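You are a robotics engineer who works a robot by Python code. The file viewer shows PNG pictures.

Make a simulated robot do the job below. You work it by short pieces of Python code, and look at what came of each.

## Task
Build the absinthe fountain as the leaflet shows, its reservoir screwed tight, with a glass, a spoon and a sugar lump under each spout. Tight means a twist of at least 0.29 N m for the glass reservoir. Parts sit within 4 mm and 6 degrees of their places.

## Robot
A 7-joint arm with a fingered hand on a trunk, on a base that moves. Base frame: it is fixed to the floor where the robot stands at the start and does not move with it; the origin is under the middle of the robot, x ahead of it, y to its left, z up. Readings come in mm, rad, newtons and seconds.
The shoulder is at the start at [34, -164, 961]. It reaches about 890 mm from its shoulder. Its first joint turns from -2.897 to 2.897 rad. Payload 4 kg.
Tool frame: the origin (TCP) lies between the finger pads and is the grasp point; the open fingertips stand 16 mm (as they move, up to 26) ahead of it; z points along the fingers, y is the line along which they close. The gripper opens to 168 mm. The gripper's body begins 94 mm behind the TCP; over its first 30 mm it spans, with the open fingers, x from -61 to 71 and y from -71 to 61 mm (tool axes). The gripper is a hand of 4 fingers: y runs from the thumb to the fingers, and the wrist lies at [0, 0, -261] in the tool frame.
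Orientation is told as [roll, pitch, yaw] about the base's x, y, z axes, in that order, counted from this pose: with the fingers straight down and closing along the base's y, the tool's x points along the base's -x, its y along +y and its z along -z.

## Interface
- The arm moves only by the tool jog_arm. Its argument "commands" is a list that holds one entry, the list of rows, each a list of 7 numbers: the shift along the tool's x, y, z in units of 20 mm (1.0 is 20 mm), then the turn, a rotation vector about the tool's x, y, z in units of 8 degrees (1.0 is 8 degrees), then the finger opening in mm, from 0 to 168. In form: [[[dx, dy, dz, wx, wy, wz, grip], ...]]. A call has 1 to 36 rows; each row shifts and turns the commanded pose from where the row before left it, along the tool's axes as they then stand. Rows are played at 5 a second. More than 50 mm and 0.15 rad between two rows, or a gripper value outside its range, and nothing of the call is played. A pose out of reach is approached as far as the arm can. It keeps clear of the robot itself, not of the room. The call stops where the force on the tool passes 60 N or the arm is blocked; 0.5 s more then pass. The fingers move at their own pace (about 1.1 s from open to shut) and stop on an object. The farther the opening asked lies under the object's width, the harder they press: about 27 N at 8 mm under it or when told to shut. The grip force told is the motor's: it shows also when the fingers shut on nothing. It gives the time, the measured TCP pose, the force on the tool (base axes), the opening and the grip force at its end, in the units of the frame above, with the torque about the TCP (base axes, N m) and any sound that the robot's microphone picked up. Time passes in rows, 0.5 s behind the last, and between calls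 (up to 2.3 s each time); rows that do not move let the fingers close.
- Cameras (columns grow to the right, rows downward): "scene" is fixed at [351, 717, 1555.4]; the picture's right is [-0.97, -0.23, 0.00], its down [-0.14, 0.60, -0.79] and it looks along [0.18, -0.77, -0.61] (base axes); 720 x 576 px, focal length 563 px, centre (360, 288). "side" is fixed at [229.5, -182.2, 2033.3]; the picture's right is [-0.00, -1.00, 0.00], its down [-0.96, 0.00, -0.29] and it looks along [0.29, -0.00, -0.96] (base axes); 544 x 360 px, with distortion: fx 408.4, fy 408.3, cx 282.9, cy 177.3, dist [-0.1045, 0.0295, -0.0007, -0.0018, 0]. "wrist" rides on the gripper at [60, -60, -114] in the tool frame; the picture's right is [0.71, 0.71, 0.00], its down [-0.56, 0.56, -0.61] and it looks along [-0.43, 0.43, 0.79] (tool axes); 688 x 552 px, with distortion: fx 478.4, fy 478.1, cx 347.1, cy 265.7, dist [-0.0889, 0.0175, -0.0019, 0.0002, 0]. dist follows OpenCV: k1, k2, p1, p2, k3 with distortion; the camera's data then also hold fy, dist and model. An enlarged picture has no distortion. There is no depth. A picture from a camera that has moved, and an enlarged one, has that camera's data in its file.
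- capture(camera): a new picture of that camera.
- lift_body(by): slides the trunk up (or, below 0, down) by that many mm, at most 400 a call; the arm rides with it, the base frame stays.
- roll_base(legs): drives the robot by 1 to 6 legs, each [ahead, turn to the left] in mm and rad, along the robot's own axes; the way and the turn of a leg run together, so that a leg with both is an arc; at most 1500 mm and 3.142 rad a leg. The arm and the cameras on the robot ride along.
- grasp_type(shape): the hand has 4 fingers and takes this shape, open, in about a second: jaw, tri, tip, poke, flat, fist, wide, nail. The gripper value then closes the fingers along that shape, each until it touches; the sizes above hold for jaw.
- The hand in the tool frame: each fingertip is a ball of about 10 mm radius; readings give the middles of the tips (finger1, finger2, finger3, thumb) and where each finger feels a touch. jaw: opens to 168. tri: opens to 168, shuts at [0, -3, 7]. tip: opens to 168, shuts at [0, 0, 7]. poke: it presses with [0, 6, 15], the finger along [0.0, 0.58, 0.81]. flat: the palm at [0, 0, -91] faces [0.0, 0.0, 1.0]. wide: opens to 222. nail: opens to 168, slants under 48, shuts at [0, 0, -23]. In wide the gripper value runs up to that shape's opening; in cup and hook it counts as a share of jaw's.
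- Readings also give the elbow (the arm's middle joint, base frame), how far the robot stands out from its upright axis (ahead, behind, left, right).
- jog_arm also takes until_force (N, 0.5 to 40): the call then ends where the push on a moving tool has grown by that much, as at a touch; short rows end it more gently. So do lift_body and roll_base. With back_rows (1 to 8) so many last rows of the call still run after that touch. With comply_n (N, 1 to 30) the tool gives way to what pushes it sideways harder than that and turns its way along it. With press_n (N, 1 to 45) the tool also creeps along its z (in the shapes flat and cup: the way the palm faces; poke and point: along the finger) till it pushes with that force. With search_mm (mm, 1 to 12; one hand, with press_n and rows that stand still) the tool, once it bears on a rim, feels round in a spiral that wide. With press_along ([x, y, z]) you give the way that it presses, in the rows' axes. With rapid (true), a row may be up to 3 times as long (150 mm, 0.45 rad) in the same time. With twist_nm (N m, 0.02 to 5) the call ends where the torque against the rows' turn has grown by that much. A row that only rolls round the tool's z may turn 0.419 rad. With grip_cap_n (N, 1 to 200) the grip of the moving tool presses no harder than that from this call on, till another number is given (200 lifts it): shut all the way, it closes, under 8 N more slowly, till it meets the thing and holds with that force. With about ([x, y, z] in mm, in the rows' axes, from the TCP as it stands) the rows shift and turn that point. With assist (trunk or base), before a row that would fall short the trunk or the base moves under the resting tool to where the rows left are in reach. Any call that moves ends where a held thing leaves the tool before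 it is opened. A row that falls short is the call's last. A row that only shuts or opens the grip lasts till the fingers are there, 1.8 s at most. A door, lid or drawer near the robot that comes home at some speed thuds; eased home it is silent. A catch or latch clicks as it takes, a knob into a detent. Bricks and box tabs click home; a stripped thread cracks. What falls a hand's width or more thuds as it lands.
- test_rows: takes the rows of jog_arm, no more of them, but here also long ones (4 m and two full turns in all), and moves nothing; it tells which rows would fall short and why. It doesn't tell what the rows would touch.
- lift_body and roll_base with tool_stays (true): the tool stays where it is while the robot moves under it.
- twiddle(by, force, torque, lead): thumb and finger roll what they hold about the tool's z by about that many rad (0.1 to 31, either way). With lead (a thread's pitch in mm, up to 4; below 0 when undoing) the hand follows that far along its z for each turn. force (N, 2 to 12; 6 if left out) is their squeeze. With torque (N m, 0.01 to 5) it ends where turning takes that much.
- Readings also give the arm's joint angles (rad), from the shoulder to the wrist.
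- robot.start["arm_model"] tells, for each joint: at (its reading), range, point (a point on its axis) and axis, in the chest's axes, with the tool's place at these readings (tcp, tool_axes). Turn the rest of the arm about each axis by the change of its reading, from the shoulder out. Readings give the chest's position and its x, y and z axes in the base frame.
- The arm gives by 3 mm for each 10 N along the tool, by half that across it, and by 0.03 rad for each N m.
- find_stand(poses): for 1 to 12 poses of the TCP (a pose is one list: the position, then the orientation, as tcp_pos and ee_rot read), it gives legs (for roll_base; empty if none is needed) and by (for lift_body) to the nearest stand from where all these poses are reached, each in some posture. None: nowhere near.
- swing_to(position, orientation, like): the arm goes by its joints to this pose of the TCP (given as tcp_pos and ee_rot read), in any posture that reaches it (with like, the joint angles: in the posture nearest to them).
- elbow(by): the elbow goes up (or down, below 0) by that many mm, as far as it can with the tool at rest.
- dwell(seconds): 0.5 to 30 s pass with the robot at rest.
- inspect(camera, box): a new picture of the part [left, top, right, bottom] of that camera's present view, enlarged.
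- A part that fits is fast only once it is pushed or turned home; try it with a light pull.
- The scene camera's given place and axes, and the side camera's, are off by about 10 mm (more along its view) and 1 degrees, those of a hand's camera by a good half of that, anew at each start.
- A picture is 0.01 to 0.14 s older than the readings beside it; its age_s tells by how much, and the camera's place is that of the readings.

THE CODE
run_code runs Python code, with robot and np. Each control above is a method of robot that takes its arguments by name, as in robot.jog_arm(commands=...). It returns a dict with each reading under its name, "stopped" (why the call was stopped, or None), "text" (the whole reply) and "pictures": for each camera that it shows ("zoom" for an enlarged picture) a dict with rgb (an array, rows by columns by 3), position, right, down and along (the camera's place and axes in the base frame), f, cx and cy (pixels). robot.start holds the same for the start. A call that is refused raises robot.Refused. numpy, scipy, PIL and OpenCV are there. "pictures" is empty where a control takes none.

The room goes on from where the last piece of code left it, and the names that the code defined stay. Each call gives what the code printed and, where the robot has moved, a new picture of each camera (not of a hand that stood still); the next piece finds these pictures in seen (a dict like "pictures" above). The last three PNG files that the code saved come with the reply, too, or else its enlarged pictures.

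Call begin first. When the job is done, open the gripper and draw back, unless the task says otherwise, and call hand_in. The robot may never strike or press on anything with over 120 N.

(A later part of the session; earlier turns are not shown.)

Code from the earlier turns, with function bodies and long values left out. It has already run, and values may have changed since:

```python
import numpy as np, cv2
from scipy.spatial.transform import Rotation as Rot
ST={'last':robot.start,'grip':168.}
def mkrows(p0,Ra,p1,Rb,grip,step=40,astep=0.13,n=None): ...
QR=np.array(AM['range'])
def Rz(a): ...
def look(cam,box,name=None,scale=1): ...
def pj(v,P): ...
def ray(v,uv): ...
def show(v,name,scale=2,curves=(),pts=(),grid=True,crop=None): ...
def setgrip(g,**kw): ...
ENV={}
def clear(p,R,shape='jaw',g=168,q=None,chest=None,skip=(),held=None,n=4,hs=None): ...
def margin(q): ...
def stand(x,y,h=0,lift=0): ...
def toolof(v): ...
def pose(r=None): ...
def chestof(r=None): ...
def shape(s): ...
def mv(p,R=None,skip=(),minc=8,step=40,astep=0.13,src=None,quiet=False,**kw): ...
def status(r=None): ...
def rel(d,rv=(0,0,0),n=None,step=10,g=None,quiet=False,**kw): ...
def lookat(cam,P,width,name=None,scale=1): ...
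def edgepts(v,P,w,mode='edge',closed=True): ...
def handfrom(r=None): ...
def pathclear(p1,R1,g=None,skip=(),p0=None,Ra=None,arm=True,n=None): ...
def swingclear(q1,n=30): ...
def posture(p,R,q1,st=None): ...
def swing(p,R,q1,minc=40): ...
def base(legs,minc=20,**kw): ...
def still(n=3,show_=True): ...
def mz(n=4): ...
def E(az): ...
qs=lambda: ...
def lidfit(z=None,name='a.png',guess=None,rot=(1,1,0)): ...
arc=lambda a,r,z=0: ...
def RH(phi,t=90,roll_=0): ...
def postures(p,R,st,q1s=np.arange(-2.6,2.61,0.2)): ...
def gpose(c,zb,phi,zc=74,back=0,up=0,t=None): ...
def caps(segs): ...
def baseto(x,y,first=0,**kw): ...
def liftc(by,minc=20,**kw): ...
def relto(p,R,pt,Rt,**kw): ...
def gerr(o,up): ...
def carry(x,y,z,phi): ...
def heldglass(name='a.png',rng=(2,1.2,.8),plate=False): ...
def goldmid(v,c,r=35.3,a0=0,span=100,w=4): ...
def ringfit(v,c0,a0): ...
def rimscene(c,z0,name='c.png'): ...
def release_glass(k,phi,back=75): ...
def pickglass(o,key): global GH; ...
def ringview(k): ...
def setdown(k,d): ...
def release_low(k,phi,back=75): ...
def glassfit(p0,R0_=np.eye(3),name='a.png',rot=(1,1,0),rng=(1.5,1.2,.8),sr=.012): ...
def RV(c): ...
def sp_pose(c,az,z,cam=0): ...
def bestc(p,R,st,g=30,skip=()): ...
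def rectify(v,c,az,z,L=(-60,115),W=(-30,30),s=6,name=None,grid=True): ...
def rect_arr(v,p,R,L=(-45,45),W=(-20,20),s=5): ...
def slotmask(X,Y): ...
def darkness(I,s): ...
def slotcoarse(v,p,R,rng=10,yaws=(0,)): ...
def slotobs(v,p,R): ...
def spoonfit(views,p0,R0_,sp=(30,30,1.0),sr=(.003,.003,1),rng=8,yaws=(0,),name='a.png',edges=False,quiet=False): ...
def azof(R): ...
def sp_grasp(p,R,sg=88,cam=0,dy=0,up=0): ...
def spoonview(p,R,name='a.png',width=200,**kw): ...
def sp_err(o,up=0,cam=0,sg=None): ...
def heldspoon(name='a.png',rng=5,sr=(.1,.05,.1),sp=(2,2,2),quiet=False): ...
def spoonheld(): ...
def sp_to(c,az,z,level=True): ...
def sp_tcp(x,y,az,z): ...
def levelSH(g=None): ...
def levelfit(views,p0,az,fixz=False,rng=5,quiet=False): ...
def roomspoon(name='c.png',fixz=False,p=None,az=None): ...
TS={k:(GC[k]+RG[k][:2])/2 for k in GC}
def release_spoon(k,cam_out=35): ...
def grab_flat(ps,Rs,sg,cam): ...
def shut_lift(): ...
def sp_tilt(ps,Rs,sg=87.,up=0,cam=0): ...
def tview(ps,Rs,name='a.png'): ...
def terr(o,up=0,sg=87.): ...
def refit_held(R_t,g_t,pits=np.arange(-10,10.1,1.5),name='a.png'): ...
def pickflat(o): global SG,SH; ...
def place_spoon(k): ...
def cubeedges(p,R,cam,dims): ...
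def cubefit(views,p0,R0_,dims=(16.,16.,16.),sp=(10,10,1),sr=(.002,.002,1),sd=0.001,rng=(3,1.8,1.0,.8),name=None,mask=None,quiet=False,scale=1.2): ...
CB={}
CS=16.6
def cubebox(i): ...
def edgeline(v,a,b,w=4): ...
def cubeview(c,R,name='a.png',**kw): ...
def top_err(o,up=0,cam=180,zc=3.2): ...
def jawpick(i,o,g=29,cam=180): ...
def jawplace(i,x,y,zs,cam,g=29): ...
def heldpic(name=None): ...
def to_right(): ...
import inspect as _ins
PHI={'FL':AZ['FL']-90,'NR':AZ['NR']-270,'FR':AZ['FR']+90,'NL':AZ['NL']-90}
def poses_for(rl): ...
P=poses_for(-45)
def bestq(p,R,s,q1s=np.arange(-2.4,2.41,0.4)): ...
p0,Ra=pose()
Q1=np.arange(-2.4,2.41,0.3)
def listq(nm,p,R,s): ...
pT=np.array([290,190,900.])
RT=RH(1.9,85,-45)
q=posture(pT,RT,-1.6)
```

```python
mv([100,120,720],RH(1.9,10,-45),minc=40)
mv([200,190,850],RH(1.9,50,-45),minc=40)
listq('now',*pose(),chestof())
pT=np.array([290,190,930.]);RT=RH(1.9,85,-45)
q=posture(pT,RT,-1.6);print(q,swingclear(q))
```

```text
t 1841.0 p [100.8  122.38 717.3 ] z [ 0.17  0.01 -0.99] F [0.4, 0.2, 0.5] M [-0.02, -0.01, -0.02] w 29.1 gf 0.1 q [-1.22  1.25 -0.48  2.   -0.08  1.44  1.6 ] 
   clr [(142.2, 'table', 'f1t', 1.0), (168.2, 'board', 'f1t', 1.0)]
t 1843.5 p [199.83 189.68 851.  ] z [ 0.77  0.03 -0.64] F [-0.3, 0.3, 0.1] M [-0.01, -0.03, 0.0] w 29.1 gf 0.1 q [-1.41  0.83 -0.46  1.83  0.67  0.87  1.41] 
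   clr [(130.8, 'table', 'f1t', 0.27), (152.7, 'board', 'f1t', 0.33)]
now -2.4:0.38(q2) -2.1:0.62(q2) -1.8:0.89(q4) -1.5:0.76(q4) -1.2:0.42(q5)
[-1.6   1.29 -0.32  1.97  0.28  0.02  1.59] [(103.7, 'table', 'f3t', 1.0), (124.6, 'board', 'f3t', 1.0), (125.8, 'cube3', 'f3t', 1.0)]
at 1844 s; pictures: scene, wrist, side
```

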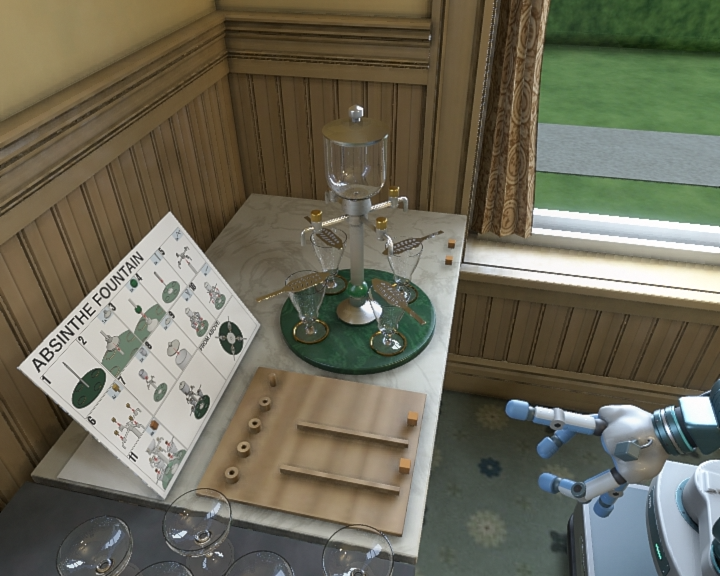

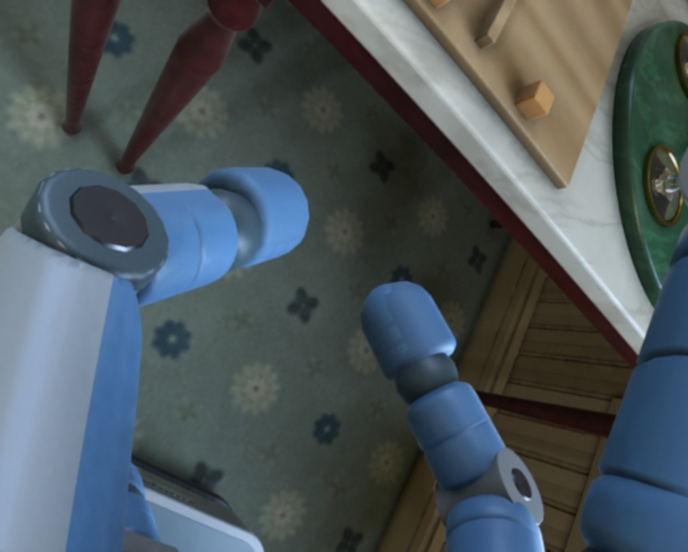

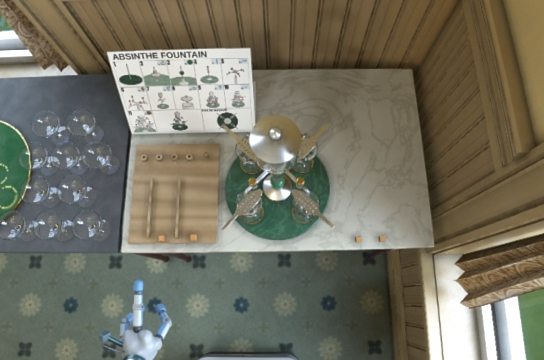

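```python
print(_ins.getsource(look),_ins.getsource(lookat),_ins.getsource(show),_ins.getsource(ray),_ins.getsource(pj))
vA=look('wrist');show(vA,'a.png',1.4)
mv([290,150,800],RH(1.9,80,-45),minc=30)
vB=look('wrist');show(vB,'b.png',1.4)
print(vA['p'],vB['p'])
```

```text
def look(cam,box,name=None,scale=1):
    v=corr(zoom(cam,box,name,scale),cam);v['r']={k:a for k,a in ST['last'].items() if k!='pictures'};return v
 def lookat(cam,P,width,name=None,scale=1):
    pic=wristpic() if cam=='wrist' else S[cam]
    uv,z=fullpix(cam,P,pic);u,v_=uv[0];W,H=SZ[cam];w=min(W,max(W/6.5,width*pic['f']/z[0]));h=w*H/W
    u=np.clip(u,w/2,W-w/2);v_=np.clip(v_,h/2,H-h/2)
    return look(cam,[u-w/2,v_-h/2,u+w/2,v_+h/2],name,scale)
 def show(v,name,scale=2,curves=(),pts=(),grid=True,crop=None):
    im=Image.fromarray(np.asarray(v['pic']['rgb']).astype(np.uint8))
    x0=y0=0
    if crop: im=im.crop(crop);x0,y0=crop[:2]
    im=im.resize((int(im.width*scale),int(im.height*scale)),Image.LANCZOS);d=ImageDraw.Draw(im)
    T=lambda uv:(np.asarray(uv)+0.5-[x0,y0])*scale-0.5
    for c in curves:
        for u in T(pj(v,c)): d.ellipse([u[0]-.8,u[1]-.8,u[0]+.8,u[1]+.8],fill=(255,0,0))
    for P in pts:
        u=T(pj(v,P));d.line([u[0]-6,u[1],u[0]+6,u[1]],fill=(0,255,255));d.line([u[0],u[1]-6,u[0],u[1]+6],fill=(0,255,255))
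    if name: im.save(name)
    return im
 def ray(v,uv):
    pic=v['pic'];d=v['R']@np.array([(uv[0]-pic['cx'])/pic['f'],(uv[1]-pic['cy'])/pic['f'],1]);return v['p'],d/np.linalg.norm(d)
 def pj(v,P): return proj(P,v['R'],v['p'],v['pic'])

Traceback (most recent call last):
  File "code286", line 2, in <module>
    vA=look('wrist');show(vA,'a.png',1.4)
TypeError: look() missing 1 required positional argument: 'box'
at 1844 s; pictures: none, as the robot has not moved
```

```python
FULL=[0,0,688,552]
vA=look('wrist',FULL);show(vA,'a.png',1.4)
mv([290,150,800],RH(1.9,80,-45),minc=30)
vB=look('wrist',FULL);show(vB,'b.png',1.4)
print(vA['p'],vB['p'],vA['pic']['rgb'].shape)
```

```text
t 1845.0 p [288.47 149.47 801.3 ] z [ 0.98  0.03 -0.17] F [-1.5, -0.8, 0.1] M [0.01, -0.01, -0.01] w 29.1 gf 0.0 q [-1.09  0.74 -0.62  2.56  0.32 -0.17  1.68] 
   clr [(72.7, 'table', 'f2t', 1.0), (93.3, 'board', 'f2t', 1.0)]
[156.21 245.83 966.99] [190.71 205.93 878.74] (548, 688, 3)
at 1845 s; pictures: scene, wrist, side, a.png, b.png
```

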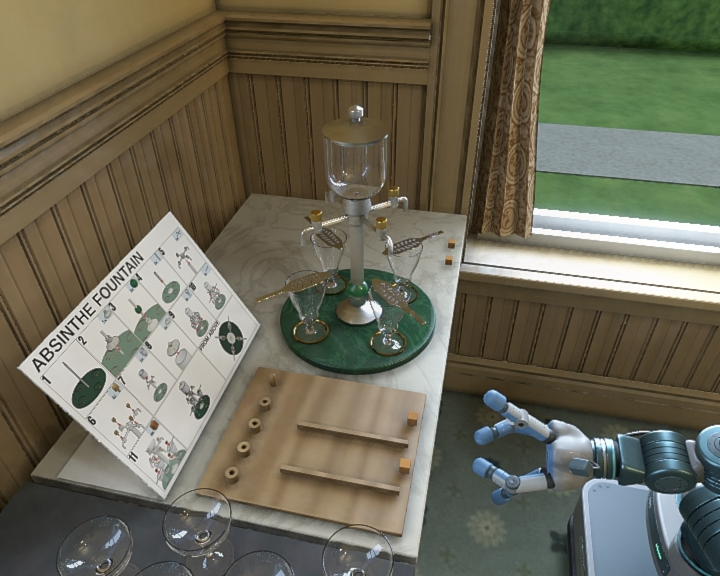

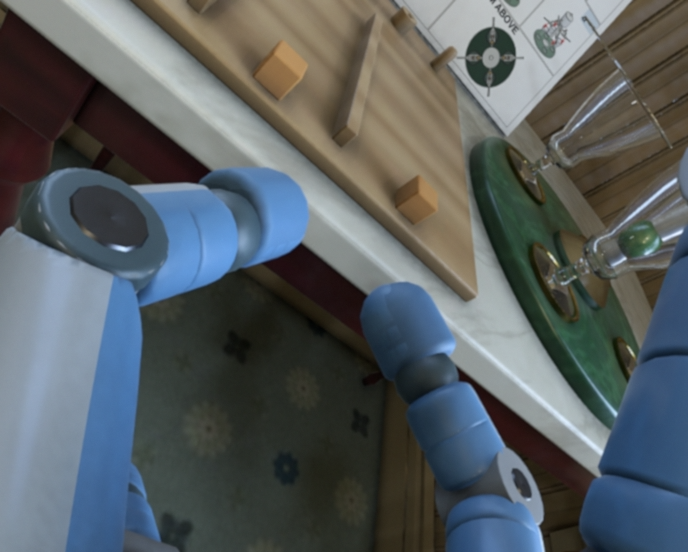

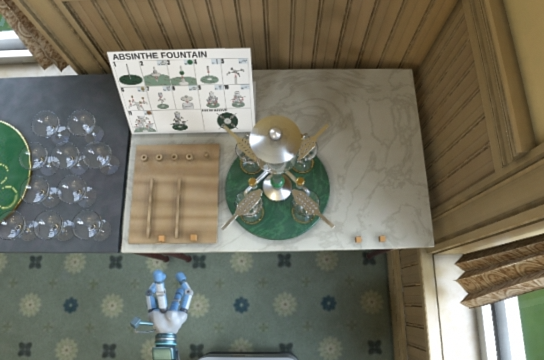

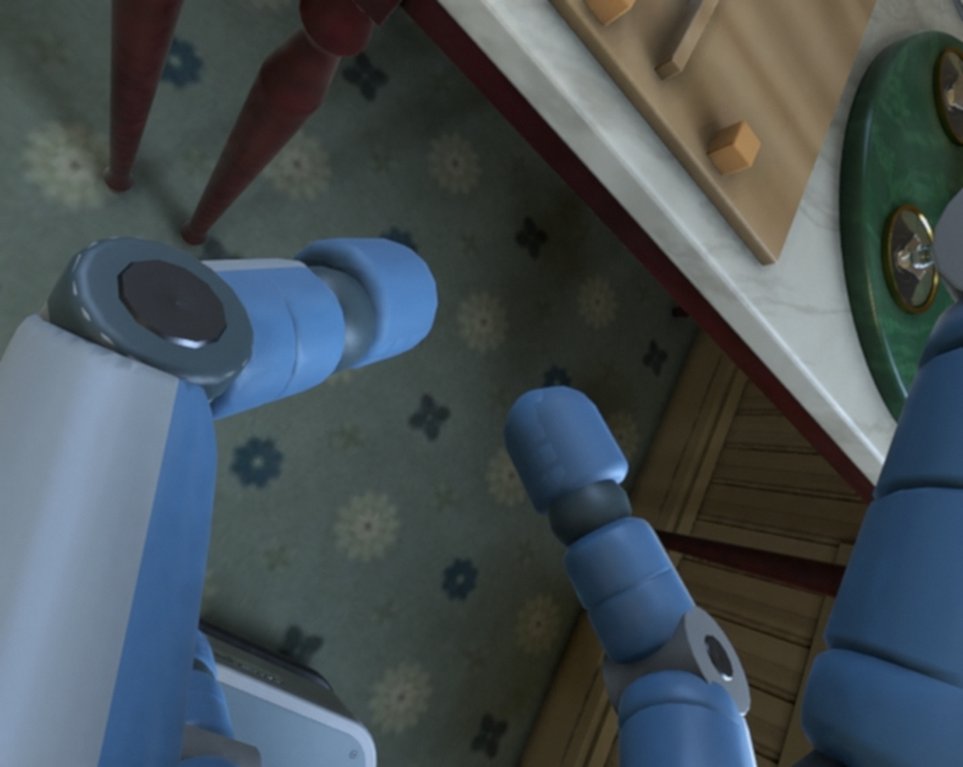

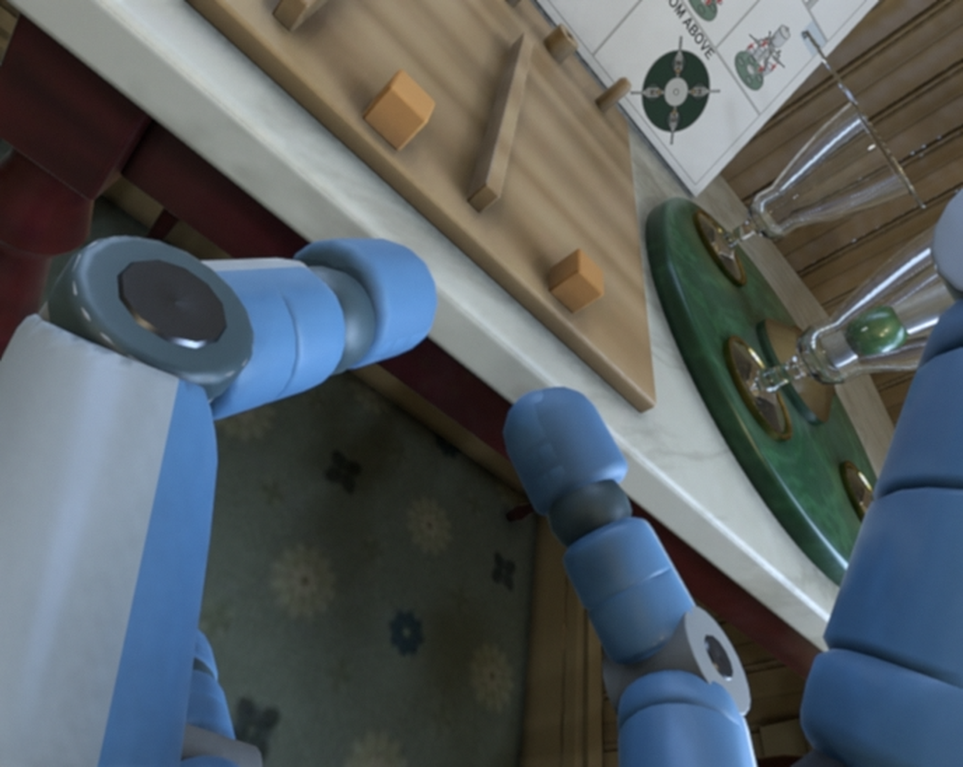

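```python
un=E(1.1);O_=np.array([373,154,0.])
def sec(v,uvs):
    out=[]
    for uv in uvs:
        p,d=ray(v,np.array(uv)/1.4);out.append(d[2]/(d@un))
    return np.array([(p-O_)@un,p[2]]),np.array(out)
def cross(A,B):
    (pa,sa),(pb,sb)=A,B;print(sa,sb);sa,sb=sa.mean(),sb.mean()
    u=(pb[1]-pa[1]+sa*pa[0]-sb*pb[0])/(sa-sb);return u,pa[1]+sa*(u-pa[0])
print('apron bottom',cross(sec(vA,[(405,10),(600,216),(700,328),(860,497)]),sec(vB,[(122,175),(190,228),(385,368),(500,453),(700,605),(800,680)])))
print('slab bottom',cross(sec(vA,[(437,0),(600,180),(870,482)]),sec(vB,[(20,5),(150,120),(300,238),(500,398),(820,645)])))
print(CB[2][0],CB[3][0])
o3=cubeview(*CB[3],name='a.png',sp=(10,10,3))
o2=cubeview(*CB[2],name='b.png',sp=(10,10,3))
```

```text
[-1.16 -1.15 -1.17 -1.16] [-0.97 -0.98 -0.96 -0.96 -0.98 -0.98]
apron bottom (np.float64(79.96812398243443), np.float64(624.879113738109))
[-1.07 -1.07 -1.07] [-0.8  -0.82 -0.82 -0.82 -0.79]
slab bottom (np.float64(20.162101794399263), np.float64(715.5268696187109))
[412.95  92.11 781.46] [409.42 190.55 780.82]
cube [397.85 190.82 785.86] yaw 1.1 tilt [ 0.01 -0.04] dims [16.6 16.6 16.6] e 0.13 n 70
cube [413.11  90.96 783.12] yaw 6.1 tilt [-0.05 -0.02] dims [16.6 16.6 16.6] e 0.21 n 77
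at 1845 s; pictures: a.png, b.png
```

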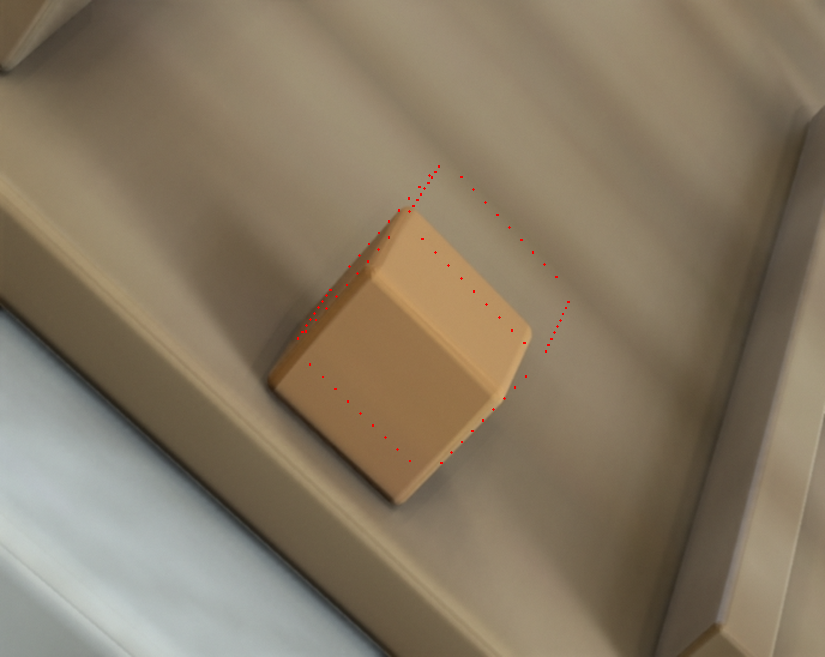

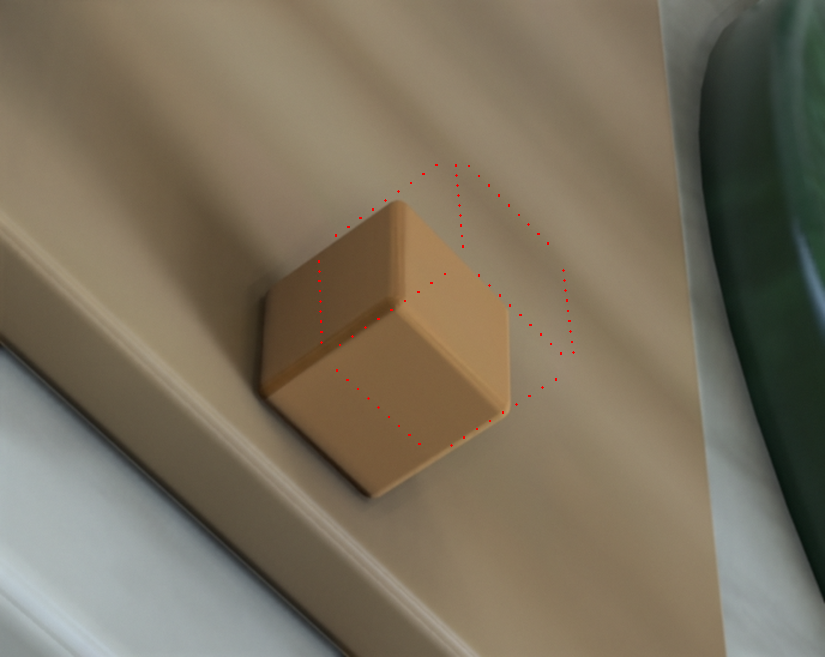

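```python
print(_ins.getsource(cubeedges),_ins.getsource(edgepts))
from scipy import ndimage as ndi
def cubecoarse(v,c,R,rng=12,step=0.6,mask=None):
    im=np.asarray(v['pic']['rgb']).astype(float);pxmm=v['pic']['f']/np.linalg.norm(c-v['p'])
    sg=max(1.5,0.35*pxmm)
    gx=np.stack([ndi.gaussian_filter(im[...,k],sg,order=(0,1)) for k in range(3)],-1);gy=np.stack([ndi.gaussian_filter(im[...,k],sg,order=(1,0)) for k in range(3)],-1)
    U=[];N=[]
    for P,ax,inner in cubeedges(c,R,v['p'],np.full(3,CS)):
        W=c+(P*CS/2)@R.T;u=pj(v,W);t=u[-1]-u[0];t/=np.linalg.norm(t)
        ok=np.ones(len(W),bool) if mask is None else mask(v,W)
        U.append(u[ok]);N.append(np.tile([-t[1],t[0]],(ok.sum(),1)))
    U=np.concatenate(U);N=np.concatenate(N);bestv=(-1,)
    for a in np.arange(-rng,rng+.01,step):
        for b in np.arange(-rng,rng+.01,step):
            u=np.round(U+np.array([a,b])*pxmm).astype(int);u[:,0]=u[:,0].clip(0,im.shape[1]-1);u[:,1]=u[:,1].clip(0,im.shape[0]-1)
            g=np.linalg.norm(gx[u[:,1],u[:,0]]*N[:,:1]+gy[u[:,1],u[:,0]]*N[:,1:],axis=1)
            s=np.sqrt(np.minimum(g*sg,14)).mean()
            if s>bestv[0]: bestv=(s,a,b)
    s,a,b=bestv;d=np.linalg.norm(c-v['p']);p,dr=ray(v,pj(v,c[None])[0]+np.array([a,b])*pxmm)
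    return p+dr*d
def cubeview2(c,R,name='a.png',rng=10,mask=None,**kw):
    v=lookat('wrist',c,75);pt,Rt=toolof(v);c1=cubecoarse(v,np.array(c,float),R,rng,mask=mask)
    kw.setdefault('sp',(5,5,5));o=cubefit([v],c1,R,name=name,mask=mask,**kw);ST['cv']=v;return (*o,pt,Rt)
o3=cubeview2(*CB[3],name='a.png')
o2=cubeview2(*CB[2],name='b.png')
print(o3[2],pose()[0])
```

```text
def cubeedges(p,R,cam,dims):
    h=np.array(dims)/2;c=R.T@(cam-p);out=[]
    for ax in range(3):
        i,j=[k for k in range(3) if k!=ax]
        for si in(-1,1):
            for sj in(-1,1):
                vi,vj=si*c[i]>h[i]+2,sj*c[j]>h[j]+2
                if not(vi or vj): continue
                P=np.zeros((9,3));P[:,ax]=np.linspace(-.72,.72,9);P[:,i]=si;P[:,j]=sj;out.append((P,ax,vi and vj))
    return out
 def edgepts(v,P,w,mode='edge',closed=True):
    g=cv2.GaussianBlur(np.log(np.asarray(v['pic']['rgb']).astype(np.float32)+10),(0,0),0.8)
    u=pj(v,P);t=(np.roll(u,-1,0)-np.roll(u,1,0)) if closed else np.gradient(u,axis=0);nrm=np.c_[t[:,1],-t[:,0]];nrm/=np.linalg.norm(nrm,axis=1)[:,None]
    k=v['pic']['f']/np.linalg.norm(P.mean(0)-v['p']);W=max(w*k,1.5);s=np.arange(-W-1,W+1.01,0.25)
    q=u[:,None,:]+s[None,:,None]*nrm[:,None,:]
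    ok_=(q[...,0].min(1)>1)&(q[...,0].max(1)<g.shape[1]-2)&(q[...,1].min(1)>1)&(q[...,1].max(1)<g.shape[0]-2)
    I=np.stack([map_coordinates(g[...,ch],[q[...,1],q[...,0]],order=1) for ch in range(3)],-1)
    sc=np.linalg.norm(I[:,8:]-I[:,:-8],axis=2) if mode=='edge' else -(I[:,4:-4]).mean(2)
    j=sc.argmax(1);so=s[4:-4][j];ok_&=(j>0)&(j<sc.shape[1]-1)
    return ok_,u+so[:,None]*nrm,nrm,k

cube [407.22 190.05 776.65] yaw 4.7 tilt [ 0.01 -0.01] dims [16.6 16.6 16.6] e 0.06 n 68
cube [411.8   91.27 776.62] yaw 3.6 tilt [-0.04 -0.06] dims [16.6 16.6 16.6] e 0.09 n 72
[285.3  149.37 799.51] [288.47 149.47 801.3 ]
at 1845 s; pictures: a.png, b.png
```

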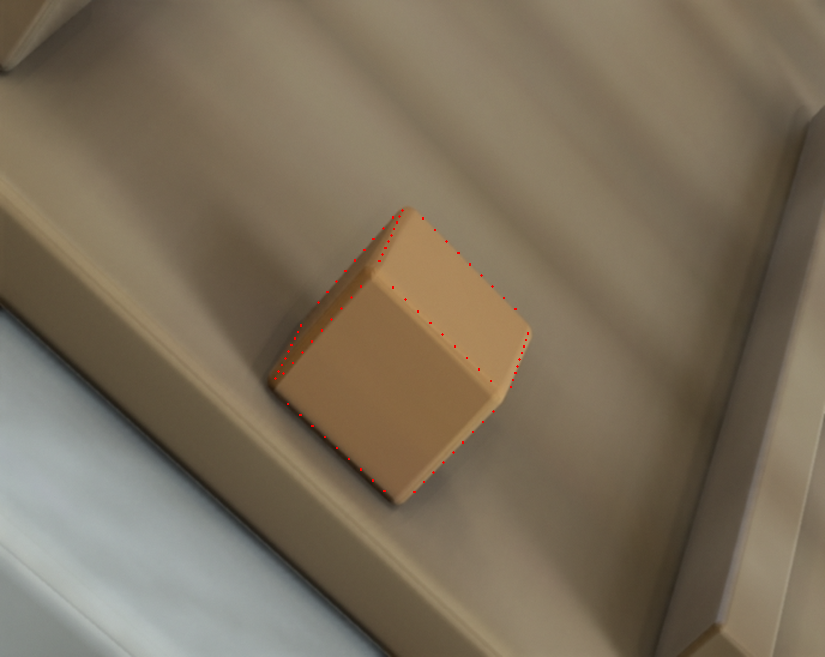

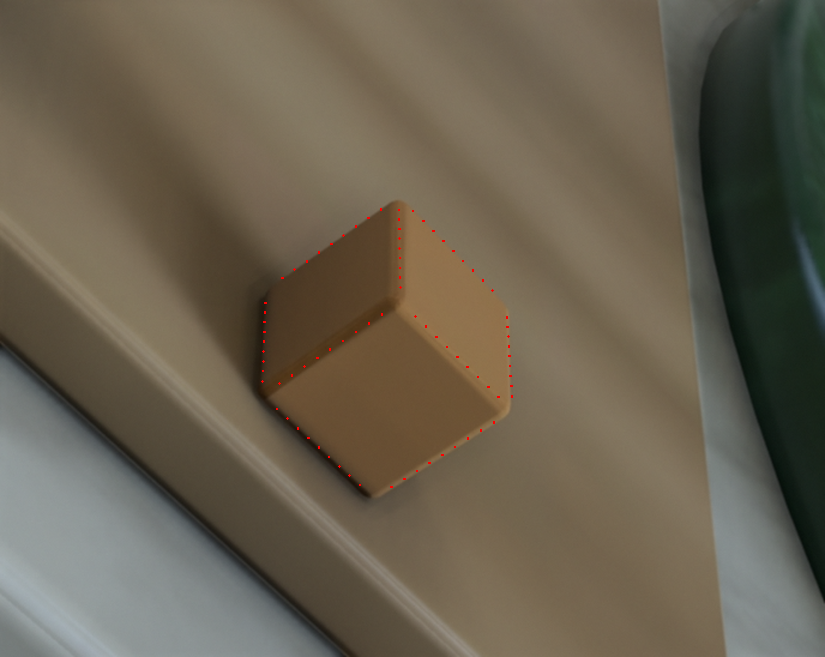

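```python
def tiphand(g,idle=(121,-10)):
    r={'fingertips':[[idle[0],0,idle[1]],[0,g/2+9.5,7],[-idle[0],0,idle[1]],[0,-g/2-9.5,7]]};return handfrom(r)
def placepose(k,th=85,ro=0,dphi=0):
    R=RH(PHI[k]+dphi,th,-45+ro);return np.r_[TS[k][:2],917.8+3.5]-R[:,2]*9,R
for k in PHI:
    for th in (85,88):
        p,R=placepose(k,th);print(k,th)
        for back,up,g in ((0,0,14),(0,0,28),(0,12,14),(30,12,28),(60,12,28),(100,12,28),(150,12,28)):
            print('   ',back,up,g,clear(p-E(PHI[k])*back+[0,0,up],R,hs=tiphand(g),n=5))
```

```text
FL 85
    0 0 14 [(1.1, 'spFL', 'f2t'), (3.1, 'gFL', 'f2t'), (8.2, 'manifold', 'f1t'), (11.5, 'vkey0', 'f1t'), (14.4, 'plate', 'f3t')]
    0 0 28 [(1.1, 'spFL', 'f2t'), (3.1, 'gFL', 'f2t'), (8.2, 'manifold', 'f1t'), (11.5, 'vkey0', 'f1t'), (14.4, 'plate', 'f3t')]
    0 12 14 [(2.2, 'gFL', 'f3t'), (11.6, 'vkey0', 'f1t'), (12.2, 'manifold', 'f1t'), (13.1, 'spFL', 'f2t'), (26.3, 'gNL', 'palm')]
    30 12 28 [(15.5, 'gFL', 'f2t'), (17.3, 'spFL', 'tht'), (26.4, 'plate', 'f3t'), (26.8, 'gNL', 'f2p'), (29.0, 'manifold', 'f1t')]
    60 12 28 [(22.6, 'gNL', 'f2p'), (26.2, 'gFL', 'f2t'), (26.4, 'plate', 'f3t'), (35.7, 'spNL', 'f2p'), (39.9, 'spFL', 'tht')]
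    100 12 28 [(26.8, 'plate', 'f3t'), (29.6, 'gNL', 'f2p'), (35.7, 'spNL', 'f2p'), (36.1, 'board', 'f3t'), (42.4, 'table', 'f3t')]
    150 12 28 [(31.9, 'board', 'f3t'), (42.4, 'table', 'f3t'), (46.8, 'spNL', 'f2p'), (47.9, 'plate', 'f3t'), (51.8, 'gNL', 'f2t')]
FL 88
    0 0 14 [(0.6, 'spFL', 'f2t'), (2.6, 'gFL', 'f2t'), (10.9, 'manifold', 'f1t'), (13.0, 'plate', 'f3t'), (13.9, 'vkey0', 'f1t')]
    0 0 28 [(0.6, 'spFL', 'f2t'), (2.6, 'gFL', 'f2t'), (10.9, 'manifold', 'f1t'), (13.0, 'plate', 'f3t'), (13.9, 'vkey0', 'f1t')]
    0 12 14 [(-3.0, 'gFL', 'f3t'), (12.6, 'spFL', 'f2t'), (14.0, 'vkey0', 'f1t'), (14.2, 'manifold', 'f1t'), (23.9, 'gNL', 'palm')]
    30 12 28 [(15.4, 'gFL', 'f2t'), (17.2, 'spFL', 'tht'), (24.1, 'gNL', 'f2p'), (25.0, 'plate', 'f3t'), (34.0, 'manifold', 'f1t')]
    60 12 28 [(20.2, 'gNL', 'f2p'), (25.0, 'plate', 'f3t'), (26.1, 'gFL', 'f2t'), (34.1, 'spNL', 'f2p'), (39.8, 'spFL', 'tht')]
    100 12 28 [(25.0, 'plate', 'f3t'), (27.7, 'gNL', 'f2p'), (34.1, 'spNL', 'f2p'), (36.9, 'board', 'f3t'), (41.0, 'table', 'f3t')]
    150 12 28 [(30.5, 'board', 'f3t'), (41.0, 'table', 'f3t'), (43.0, 'plate', 'f3t'), (45.5, 'spNL', 'f2p'), (51.5, 'gNL', 'f2t')]
NR 85
    0 0 14 [(1.1, 'spNR', 'f2t'), (3.1, 'gNR', 'f2t'), (8.1, 'manifold', 'f1t'), (11.9, 'vkey2', 'f1t'), (14.4, 'plate', 'f3t')]
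    0 0 28 [(1.1, 'spNR', 'f2t'), (3.1, 'gNR', 'f2t'), (8.1, 'manifold', 'f1t'), (11.9, 'vkey2', 'f1t'), (14.4, 'plate', 'f3t')]
    0 12 14 [(2.9, 'gNR', 'f3t'), (11.9, 'vkey2', 'f1t'), (12.0, 'manifold', 'f1t'), (13.1, 'spNR', 'f2t'), (26.2, 'gNL', 'palm')]
    30 12 28 [(15.5, 'gNR', 'tht'), (17.3, 'spNR', 'tht'), (26.4, 'plate', 'f3t'), (26.5, 'gNL', 'thp'), (29.0, 'manifold', 'f1t')]
    60 12 28 [(22.5, 'gNL', 'thp'), (26.4, 'plate', 'f3t'), (26.8, 'gNR', 'tht'), (36.6, 'spNL', 'thp'), (39.9, 'spNR', 'tht')]
    100 12 28 [(26.8, 'plate', 'f3t'), (29.8, 'gNL', 'thp'), (36.6, 'spNL', 'thp'), (42.4, 'table', 'f3t'), (59.8, 'gNR', 'tht')]
    150 12 28 [(43.4, 'table', 'f3t'), (47.7, 'spNL', 'thp'), (48.3, 'plate', 'f3t'), (52.0, 'gNL', 'tht'), (99.2, 'manifold', 'thd')]
NR 88
    0 0 14 [(0.6, 'spNR', 'f2t'), (2.6, 'gNR', 'f2t'), (10.8, 'manifold', 'f1t'), (13.0, 'plate', 'f3t'), (14.4, 'vkey2', 'f1t')]
    0 0 28 [(0.6, 'spNR', 'f2t'), (2.6, 'gNR', 'f2t'), (10.8, 'manifold', 'f1t'), (13.0, 'plate', 'f3t'), (14.4, 'vkey2', 'f1t')]
    0 12 14 [(-2.2, 'gNR', 'f3t'), (12.6, 'spNR', 'f2t'), (14.0, 'manifold', 'f1t'), (14.4, 'vkey2', 'f1t'), (23.7, 'gNL', 'palm')]
    30 12 28 [(15.4, 'gNR', 'tht'), (17.2, 'spNR', 'f2t'), (23.8, 'gNL', 'thp'), (25.0, 'plate', 'f3t'), (33.9, 'manifold', 'f1t')]
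    60 12 28 [(20.1, 'gNL', 'thp'), (25.0, 'plate', 'f3t'), (26.7, 'gNR', 'tht'), (35.1, 'spNL', 'thp'), (39.8, 'spNR', 'f2t')]
    100 12 28 [(25.0, 'plate', 'f3t'), (27.9, 'gNL', 'thp'), (35.1, 'spNL', 'thp'), (41.0, 'table', 'f3t'), (59.7, 'gNR', 'tht')]
    150 12 28 [(41.4, 'table', 'f3t'), (43.4, 'plate', 'f3t'), (46.5, 'spNL', 'thp'), (51.7, 'gNL', 'tht'), (99.9, 'manifold', 'thd')]
FR 85
    0 0 14 [(1.1, 'spFR', 'f2t'), (3.1, 'gFR', 'f2t'), (7.7, 'manifold', 'f1t'), (10.1, 'vkey3', 'f1t'), (14.4, 'plate', 'f3t')]
    0 0 28 [(1.1, 'spFR', 'f2t'), (3.1, 'gFR', 'f2t'), (7.7, 'manifold', 'f1t'), (10.1, 'vkey3', 'f1t'), (14.4, 'plate', 'f3t')]
    0 12 14 [(2.4, 'gFR', 'f3t'), (10.1, 'vkey3', 'f1t'), (11.7, 'manifold', 'f1t'), (13.1, 'spFR', 'f2t'), (26.0, 'gNR', 'palm')]
    30 12 28 [(15.5, 'gFR', 'f2t'), (17.3, 'spFR', 'f2t'), (26.4, 'plate', 'f3t'), (26.5, 'gNR', 'thp'), (28.1, 'vkey3', 'f1t')]
    60 12 28 [(22.4, 'gNR', 'thp'), (26.4, 'plate', 'f3t'), (26.5, 'gFR', 'tht'), (36.3, 'spNR', 'thp'), (39.9, 'spFR', 'f2t')]
    100 12 28 [(26.8, 'plate', 'f3t'), (29.6, 'gNR', 'thp'), (36.3, 'spNR', 'thp'), (42.4, 'table', 'f3t'), (59.4, 'gFR', 'tht')]
    150 12 28 [(42.4, 'table', 'f3t'), (47.3, 'spNR', 'thp'), (48.0, 'plate', 'f3t'), (51.7, 'gNR', 'tht'), (98.9, 'manifold', 'thd')]
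FR 88
    0 0 14 [(0.6, 'spFR', 'f2t'), (2.6, 'gFR', 'f2t'), (10.5, 'manifold', 'f1t'), (12.4, 'vkey3', 'f1t'), (13.0, 'plate', 'f3t')]
    0 0 28 [(0.6, 'spFR', 'f2t'), (2.6, 'gFR', 'f2t'), (10.5, 'manifold', 'f1t'), (12.4, 'vkey3', 'f1t'), (13.0, 'plate', 'f3t')]
    0 12 14 [(-2.7, 'gFR', 'f3t'), (12.5, 'vkey3', 'f1t'), (12.6, 'spFR', 'f2t'), (13.7, 'manifold', 'f1t'), (23.5, 'gNR', 'palm')]
    30 12 28 [(15.4, 'gFR', 'f2t'), (17.2, 'spFR', 'tht'), (23.8, 'gNR', 'thp'), (25.0, 'plate', 'f3t'), (33.3, 'vkey3', 'f1t')]
    60 12 28 [(20.0, 'gNR', 'thp'), (25.0, 'plate', 'f3t'), (26.4, 'gFR', 'tht'), (34.7, 'spNR', 'thp'), (39.8, 'spFR', 'tht')]
    100 12 28 [(25.0, 'plate', 'f3t'), (27.7, 'gNR', 'thp'), (34.7, 'spNR', 'thp'), (41.0, 'table', 'f3t'), (59.3, 'gFR', 'tht')]
    150 12 28 [(41.0, 'table', 'f3t'), (43.1, 'plate', 'f3t'), (46.1, 'spNR', 'thp'), (51.4, 'gNR', 'tht'), (98.9, 'cube0', 'f3p')]
NL 85
    0 0 14 [(1.1, 'spNL', 'f2t'), (3.1, 'gNL', 'f2t'), (7.7, 'manifold', 'f1t'), (11.4, 'vkey1', 'f1t'), (14.4, 'plate', 'f3t')]
    0 0 28 [(1.1, 'spNL', 'f2t'), (3.1, 'gNL', 'f2t'), (7.7, 'manifold', 'f1t'), (11.4, 'vkey1', 'f1t'), (14.4, 'plate', 'f3t')]
    0 12 14 [(2.0, 'gNL', 'f3t'), (11.1, 'manifold', 'f1t'), (11.5, 'vkey1', 'f1t'), (13.1, 'spNL', 'f2t'), (25.4, 'gNR', 'palm')]
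    30 12 28 [(15.5, 'gNL', 'f2t'), (17.3, 'spNL', 'tht'), (26.2, 'gNR', 'f2p'), (26.4, 'plate', 'f3t'), (28.1, 'manifold', 'f1t')]
    60 12 28 [(22.1, 'gNR', 'f2p'), (26.1, 'gNL', 'tht'), (26.4, 'plate', 'f3t'), (35.1, 'spNR', 'f2p'), (39.9, 'spNL', 'tht')]
    100 12 28 [(26.7, 'plate', 'f3t'), (28.9, 'gNR', 'f2p'), (35.1, 'spNR', 'f2p'), (42.4, 'table', 'f3t'), (58.8, 'gNL', 'tht')]
    150 12 28 [(43.2, 'table', 'f3t'), (46.0, 'spNR', 'f2p'), (47.3, 'plate', 'f3t'), (50.9, 'gNR', 'f2t'), (97.5, 'manifold', 'f2d')]
NL 88
    0 0 14 [(0.6, 'spNL', 'f2t'), (2.6, 'gNL', 'f2t'), (10.4, 'manifold', 'f1t'), (13.0, 'plate', 'f3t'), (13.6, 'vkey1', 'f1t')]
    0 0 28 [(0.6, 'spNL', 'f2t'), (2.6, 'gNL', 'f2t'), (10.4, 'manifold', 'f1t'), (13.0, 'plate', 'f3t'), (13.6, 'vkey1', 'f1t')]
    0 12 14 [(-3.2, 'gNL', 'f3t'), (12.6, 'spNL', 'f2t'), (13.1, 'manifold', 'f1t'), (13.6, 'vkey1', 'f1t'), (22.9, 'gNR', 'palm')]
    30 12 28 [(15.4, 'gNL', 'f2t'), (17.2, 'spNL', 'f2t'), (23.5, 'gNR', 'f2p'), (25.0, 'plate', 'f3t'), (33.1, 'manifold', 'f1t')]
    60 12 28 [(19.7, 'gNR', 'f2p'), (25.0, 'plate', 'f3t'), (26.0, 'gNL', 'tht'), (33.5, 'spNR', 'f2p'), (39.8, 'spNL', 'f2t')]
    100 12 28 [(25.0, 'plate', 'f3t'), (27.0, 'gNR', 'f2p'), (33.5, 'spNR', 'f2p'), (41.0, 'table', 'f3t'), (58.8, 'gNL', 'tht')]
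    150 12 28 [(41.2, 'table', 'f3t'), (42.4, 'plate', 'f3t'), (44.7, 'spNR', 'f2p'), (50.6, 'gNR', 'f2t'), (98.2, 'manifold', 'f2d')]
at 1845 s; pictures: none, as the robot has not moved
```

```python
def subhand(hs,names):
    H,l=hs;i=[j for j,a in enumerate(l) if a[:2] in names];return H[i],[l[j] for j in i]
k='FL'
for zc in (9,11):
  for th in (82,84,86,88):
    for ro in (0,4,-4):
        R=RH(PHI[k],th,-45+ro);p=np.r_[TS[k][:2],917.8+3.5]-R[:,2]*zc
        out=[]
        for up in (0,3,6):
            hs=tiphand(14);out.append((clear(p+[0,0,up],R,hs=subhand(hs,('f1',)),n=1)[0][:2],clear(p+[0,0,up],R,hs=subhand(hs,('f3',)),n=1)[0][:2]))
        print(zc,th,ro,out)
```

```text
9 82 0 [((5.2, 'manifold'), (12.1, 'gFL')), ((7.7, 'manifold'), (10.8, 'gFL')), ((9.8, 'manifold'), (9.6, 'gFL'))]
9 82 4 [((1.0, 'manifold'), (13.0, 'gFL')), ((1.1, 'manifold'), (11.7, 'gFL')), ((1.5, 'manifold'), (10.5, 'gFL'))]
9 82 -4 [((9.0, 'manifold'), (12.7, 'gFL')), ((11.1, 'manifold'), (11.4, 'gFL')), ((13.4, 'manifold'), (10.2, 'gFL'))]
9 84 0 [((7.1, 'manifold'), (9.4, 'gFL')), ((9.4, 'manifold'), (7.7, 'gFL')), ((10.3, 'manifold'), (6.3, 'gFL'))]
9 84 4 [((1.8, 'manifold'), (10.2, 'gFL')), ((1.8, 'manifold'), (8.6, 'gFL')), ((2.2, 'manifold'), (7.4, 'gFL'))]
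9 84 -4 [((10.6, 'manifold'), (9.9, 'gFL')), ((12.6, 'manifold'), (8.3, 'gFL')), ((14.7, 'manifold'), (7.0, 'gFL'))]
9 86 0 [((9.1, 'manifold'), (7.1, 'gFL')), ((11.2, 'manifold'), (4.9, 'gFL')), ((11.4, 'manifold'), (3.1, 'gFL'))]
9 86 4 [((3.3, 'manifold'), (7.9, 'gFL')), ((3.3, 'manifold'), (5.9, 'gFL')), ((3.6, 'manifold'), (4.2, 'gFL'))]
9 86 -4 [((12.6, 'manifold'), (7.6, 'gFL')), ((14.5, 'manifold'), (5.5, 'gFL')), ((16.4, 'manifold'), (3.8, 'gFL'))]
9 88 0 [((10.9, 'manifold'), (5.4, 'gFL')), ((12.8, 'manifold'), (2.9, 'gFL')), ((13.0, 'manifold'), (0.5, 'gFL'))]
9 88 4 [((5.4, 'manifold'), (6.1, 'gFL')), ((5.4, 'manifold'), (3.7, 'gFL')), ((5.7, 'manifold'), (1.5, 'gFL'))]
9 88 -4 [((14.2, 'manifold'), (5.8, 'gFL')), ((16.3, 'manifold'), (3.4, 'gFL')), ((18.5, 'manifold'), (1.1, 'gFL'))]
11 82 0 [((6.4, 'manifold'), (13.8, 'gFL')), ((8.8, 'manifold'), (12.5, 'gFL')), ((10.0, 'manifold'), (11.3, 'gFL'))]
11 82 4 [((1.3, 'manifold'), (14.5, 'gFL')), ((1.4, 'manifold'), (13.4, 'gFL')), ((1.8, 'manifold'), (12.2, 'gFL'))]
11 82 -4 [((10.0, 'manifold'), (14.3, 'gFL')), ((12.1, 'manifold'), (13.1, 'gFL')), ((14.3, 'manifold'), (11.8, 'gFL'))]
11 84 0 [((8.5, 'manifold'), (10.8, 'gFL')), ((10.5, 'manifold'), (9.3, 'gFL')), ((10.8, 'manifold'), (8.1, 'gFL'))]
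11 84 4 [((2.4, 'manifold'), (11.7, 'gFL')), ((2.5, 'manifold'), (10.3, 'gFL')), ((2.9, 'manifold'), (9.0, 'gFL'))]
11 84 -4 [((11.9, 'manifold'), (11.4, 'gFL')), ((13.8, 'manifold'), (9.9, 'gFL')), ((15.8, 'manifold'), (8.7, 'gFL'))]
11 86 0 [((10.1, 'manifold'), (8.4, 'gFL')), ((11.9, 'manifold'), (6.4, 'gFL')), ((12.1, 'manifold'), (4.7, 'gFL'))]
11 86 4 [((4.2, 'manifold'), (9.2, 'gFL')), ((4.3, 'manifold'), (7.3, 'gFL')), ((4.6, 'manifold'), (5.9, 'gFL'))]
11 86 -4 [((13.6, 'manifold'), (8.9, 'gFL')), ((15.8, 'manifold'), (7.0, 'gFL')), ((17.7, 'manifold'), (5.5, 'gFL'))]
11 88 0 [((12.1, 'manifold'), (6.4, 'gFL')), ((13.7, 'manifold'), (4.0, 'gFL')), ((13.9, 'manifold'), (1.8, 'gFL'))]
11 88 4 [((6.6, 'manifold'), (7.2, 'gFL')), ((6.6, 'manifold'), (4.9, 'gFL')), ((6.8, 'manifold'), (2.9, 'gFL'))]
11 88 -4 [((15.3, 'manifold'), (6.9, 'gFL')), ((17.4, 'manifold'), (4.6, 'gFL')), ((19.5, 'manifold'), (2.5, 'gFL'))]
at 1845 s; pictures: none, as the robot has not moved
```

```python
TH,RO=83,-48
def apronf(P):
    u=(P-O_)@un;dz=np.maximum(np.maximum(660-P[:,2],P[:,2]-735),0);du=np.maximum(25-u,0);dy=np.maximum(np.maximum(-640-P[:,1],P[:,1]-300),0)
    return np.sqrt(dz**2+du**2+dy**2)
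ENV['apron']=apronf
def side_target(c,yw,back=0,up=0,off=2.0,hz=4.0):
    R=RH(yw,TH,RO);return c+[0,0,hz+up]-E(yw)*(off+back)-R[:,2]*7,R
def side_err(o,back=0,up=0,yw=None):
    yw=azof(o[1]) if yw is None else yw
    p,R=side_target(o[0],yw,back,up);return p-o[2],Rot.from_matrix(R@o[3].T).as_rotvec()
p,R=side_target(CB[3][0],1.9)
print(clear(p,R,hs=tiphand(28),skip=('cube3',),n=7))
print(clear(p+[0,0,12],R,hs=tiphand(14),skip=('cube3',),n=7))
setgrip(28)
p,R=side_target(CB[3][0],1.9,45,4)
mv(p,R,step=20,minc=10)
still(2,False)
o=cubeview2(*CB[3]);print(side_err(o,45,4))
```

```text
[(-15.4, 'table', 'f3t'), (0.7, 'board', 'tht'), (4.0, 'rail2', 'f2t'), (4.1, 'rail1', 'tht'), (11.4, 'apron', 'f3t'), (40.8, 'cube2', 'f2d'), (70.6, 'table2', 'thp')]
[(-15.4, 'table', 'f3t'), (11.4, 'apron', 'f3t'), (12.8, 'rail1', 'tht'), (13.1, 'board', 'tht'), (14.2, 'rail2', 'f2t'), (47.1, 'cube2', 'f2d'), (79.9, 'table2', 'thp')]
t 1846.6 p [355.23 188.93 790.6 ] z [ 0.99  0.03 -0.12] F [0.3, 0.1, -0.2] M [0.02, 0.0, -0.04] w 28.1 gf 0.1 q [-1.11  0.66 -0.24  2.38  0.45 -0.4   1.76] 
   clr [(17.3, 'table', 'tht', 1.0), (27.5, 'board', 'f2t', 1.0)]
cube [409.31 188.82 777.6 ] yaw 4.1 tilt [-0.04  0.  ] dims [16.6 16.6 16.6] e 0.08 n 75
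(array([ 0.98, -3.3 , -3.19]), array([-0.  ,  0.  ,  0.04]))
at 1847 s; pictures: scene, wrist, side, a.png
```

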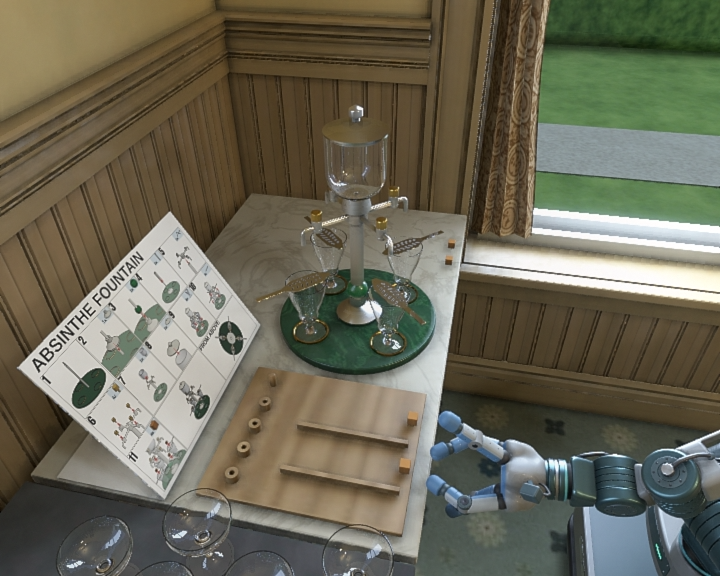

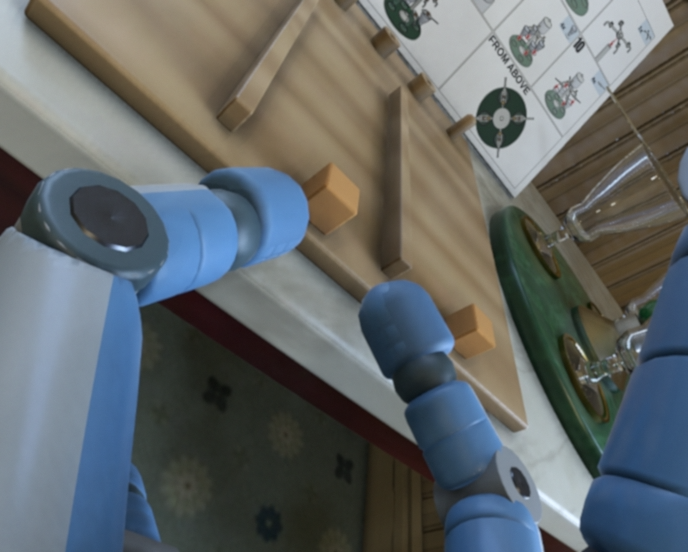

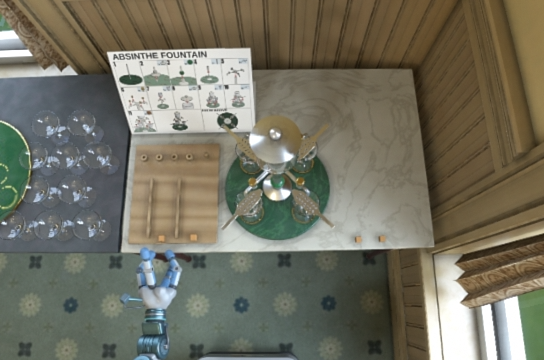

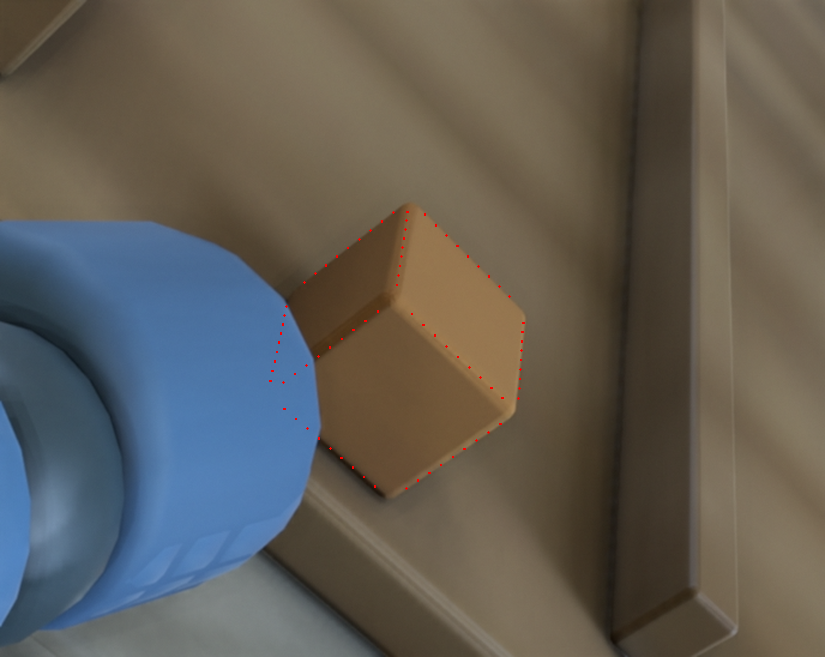

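```python
def slabf(P):
    u=(P-O_)@un;dz=np.maximum(np.maximum(726-P[:,2],P[:,2]-762),0);du=np.maximum(-u,0);dy=np.maximum(np.maximum(-662-P[:,1],P[:,1]-322),0)
    return np.sqrt(dz**2+du**2+dy**2)
def legsf(P):
    d=np.minimum(np.linalg.norm(P[:,:2]-[419,272],axis=1),np.linalg.norm(P[:,:2]-[438,-617],axis=1))-36
    return np.hypot(np.maximum(d,0),np.maximum(P[:,2]-735,0))
TABLE_OLD=ENV['table'];ENV['table']=slabf;ENV['legs']=legsf
def bluemask(v,P):
    if 'bm' not in v:
        im=np.asarray(v['pic']['rgb']).astype(float);b=(im[...,2]>im[...,0]*1.22+4)
        b=ndi.binary_opening(b,iterations=2);v['bm']=ndi.distance_transform_edt(~b)
    u=np.round(pj(v,P)).astype(int);k=v['pic']['f']/np.linalg.norm(P.mean(0)-v['p']);h,w=v['bm'].shape
    return v['bm'][u[:,1].clip(0,h-1),u[:,0].clip(0,w-1)]>1.3*k
def cv3(c,R,name='a.png',rng=4,**kw):
    kw.setdefault('sr',(.004,.004,.015));return cubeview2(c,R,name,rng,mask=bluemask,**kw)
YW=2.3
o=cv3(o[0],Rz(YW),None)
d,rv=side_err(o,18,2,YW);print(d,rv*1000)
rel(d,rv,step=5,quiet=True,until_force=2);still(2,False)
o=cv3(o[0],Rz(YW));print(side_err(o,18,2,YW))
```

```text
cube [408.87 189.   777.8 ] yaw 3.7 tilt [-0.15  0.02] dims [16.6 16.6 16.6] e 0.07 n 60
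[27.43 -0.36 -4.99] [-0.71  2.29  6.69]
cube [408.61 189.05 777.64] yaw 3.3 tilt [-0.15  0.04] dims [16.6 16.6 16.6] e 0.07 n 61
(array([ 0.04,  0.12, -0.1 ]), array([-0.  ,  0.  ,  0.01]))
at 1849 s; pictures: scene, wrist, side, a.png
```

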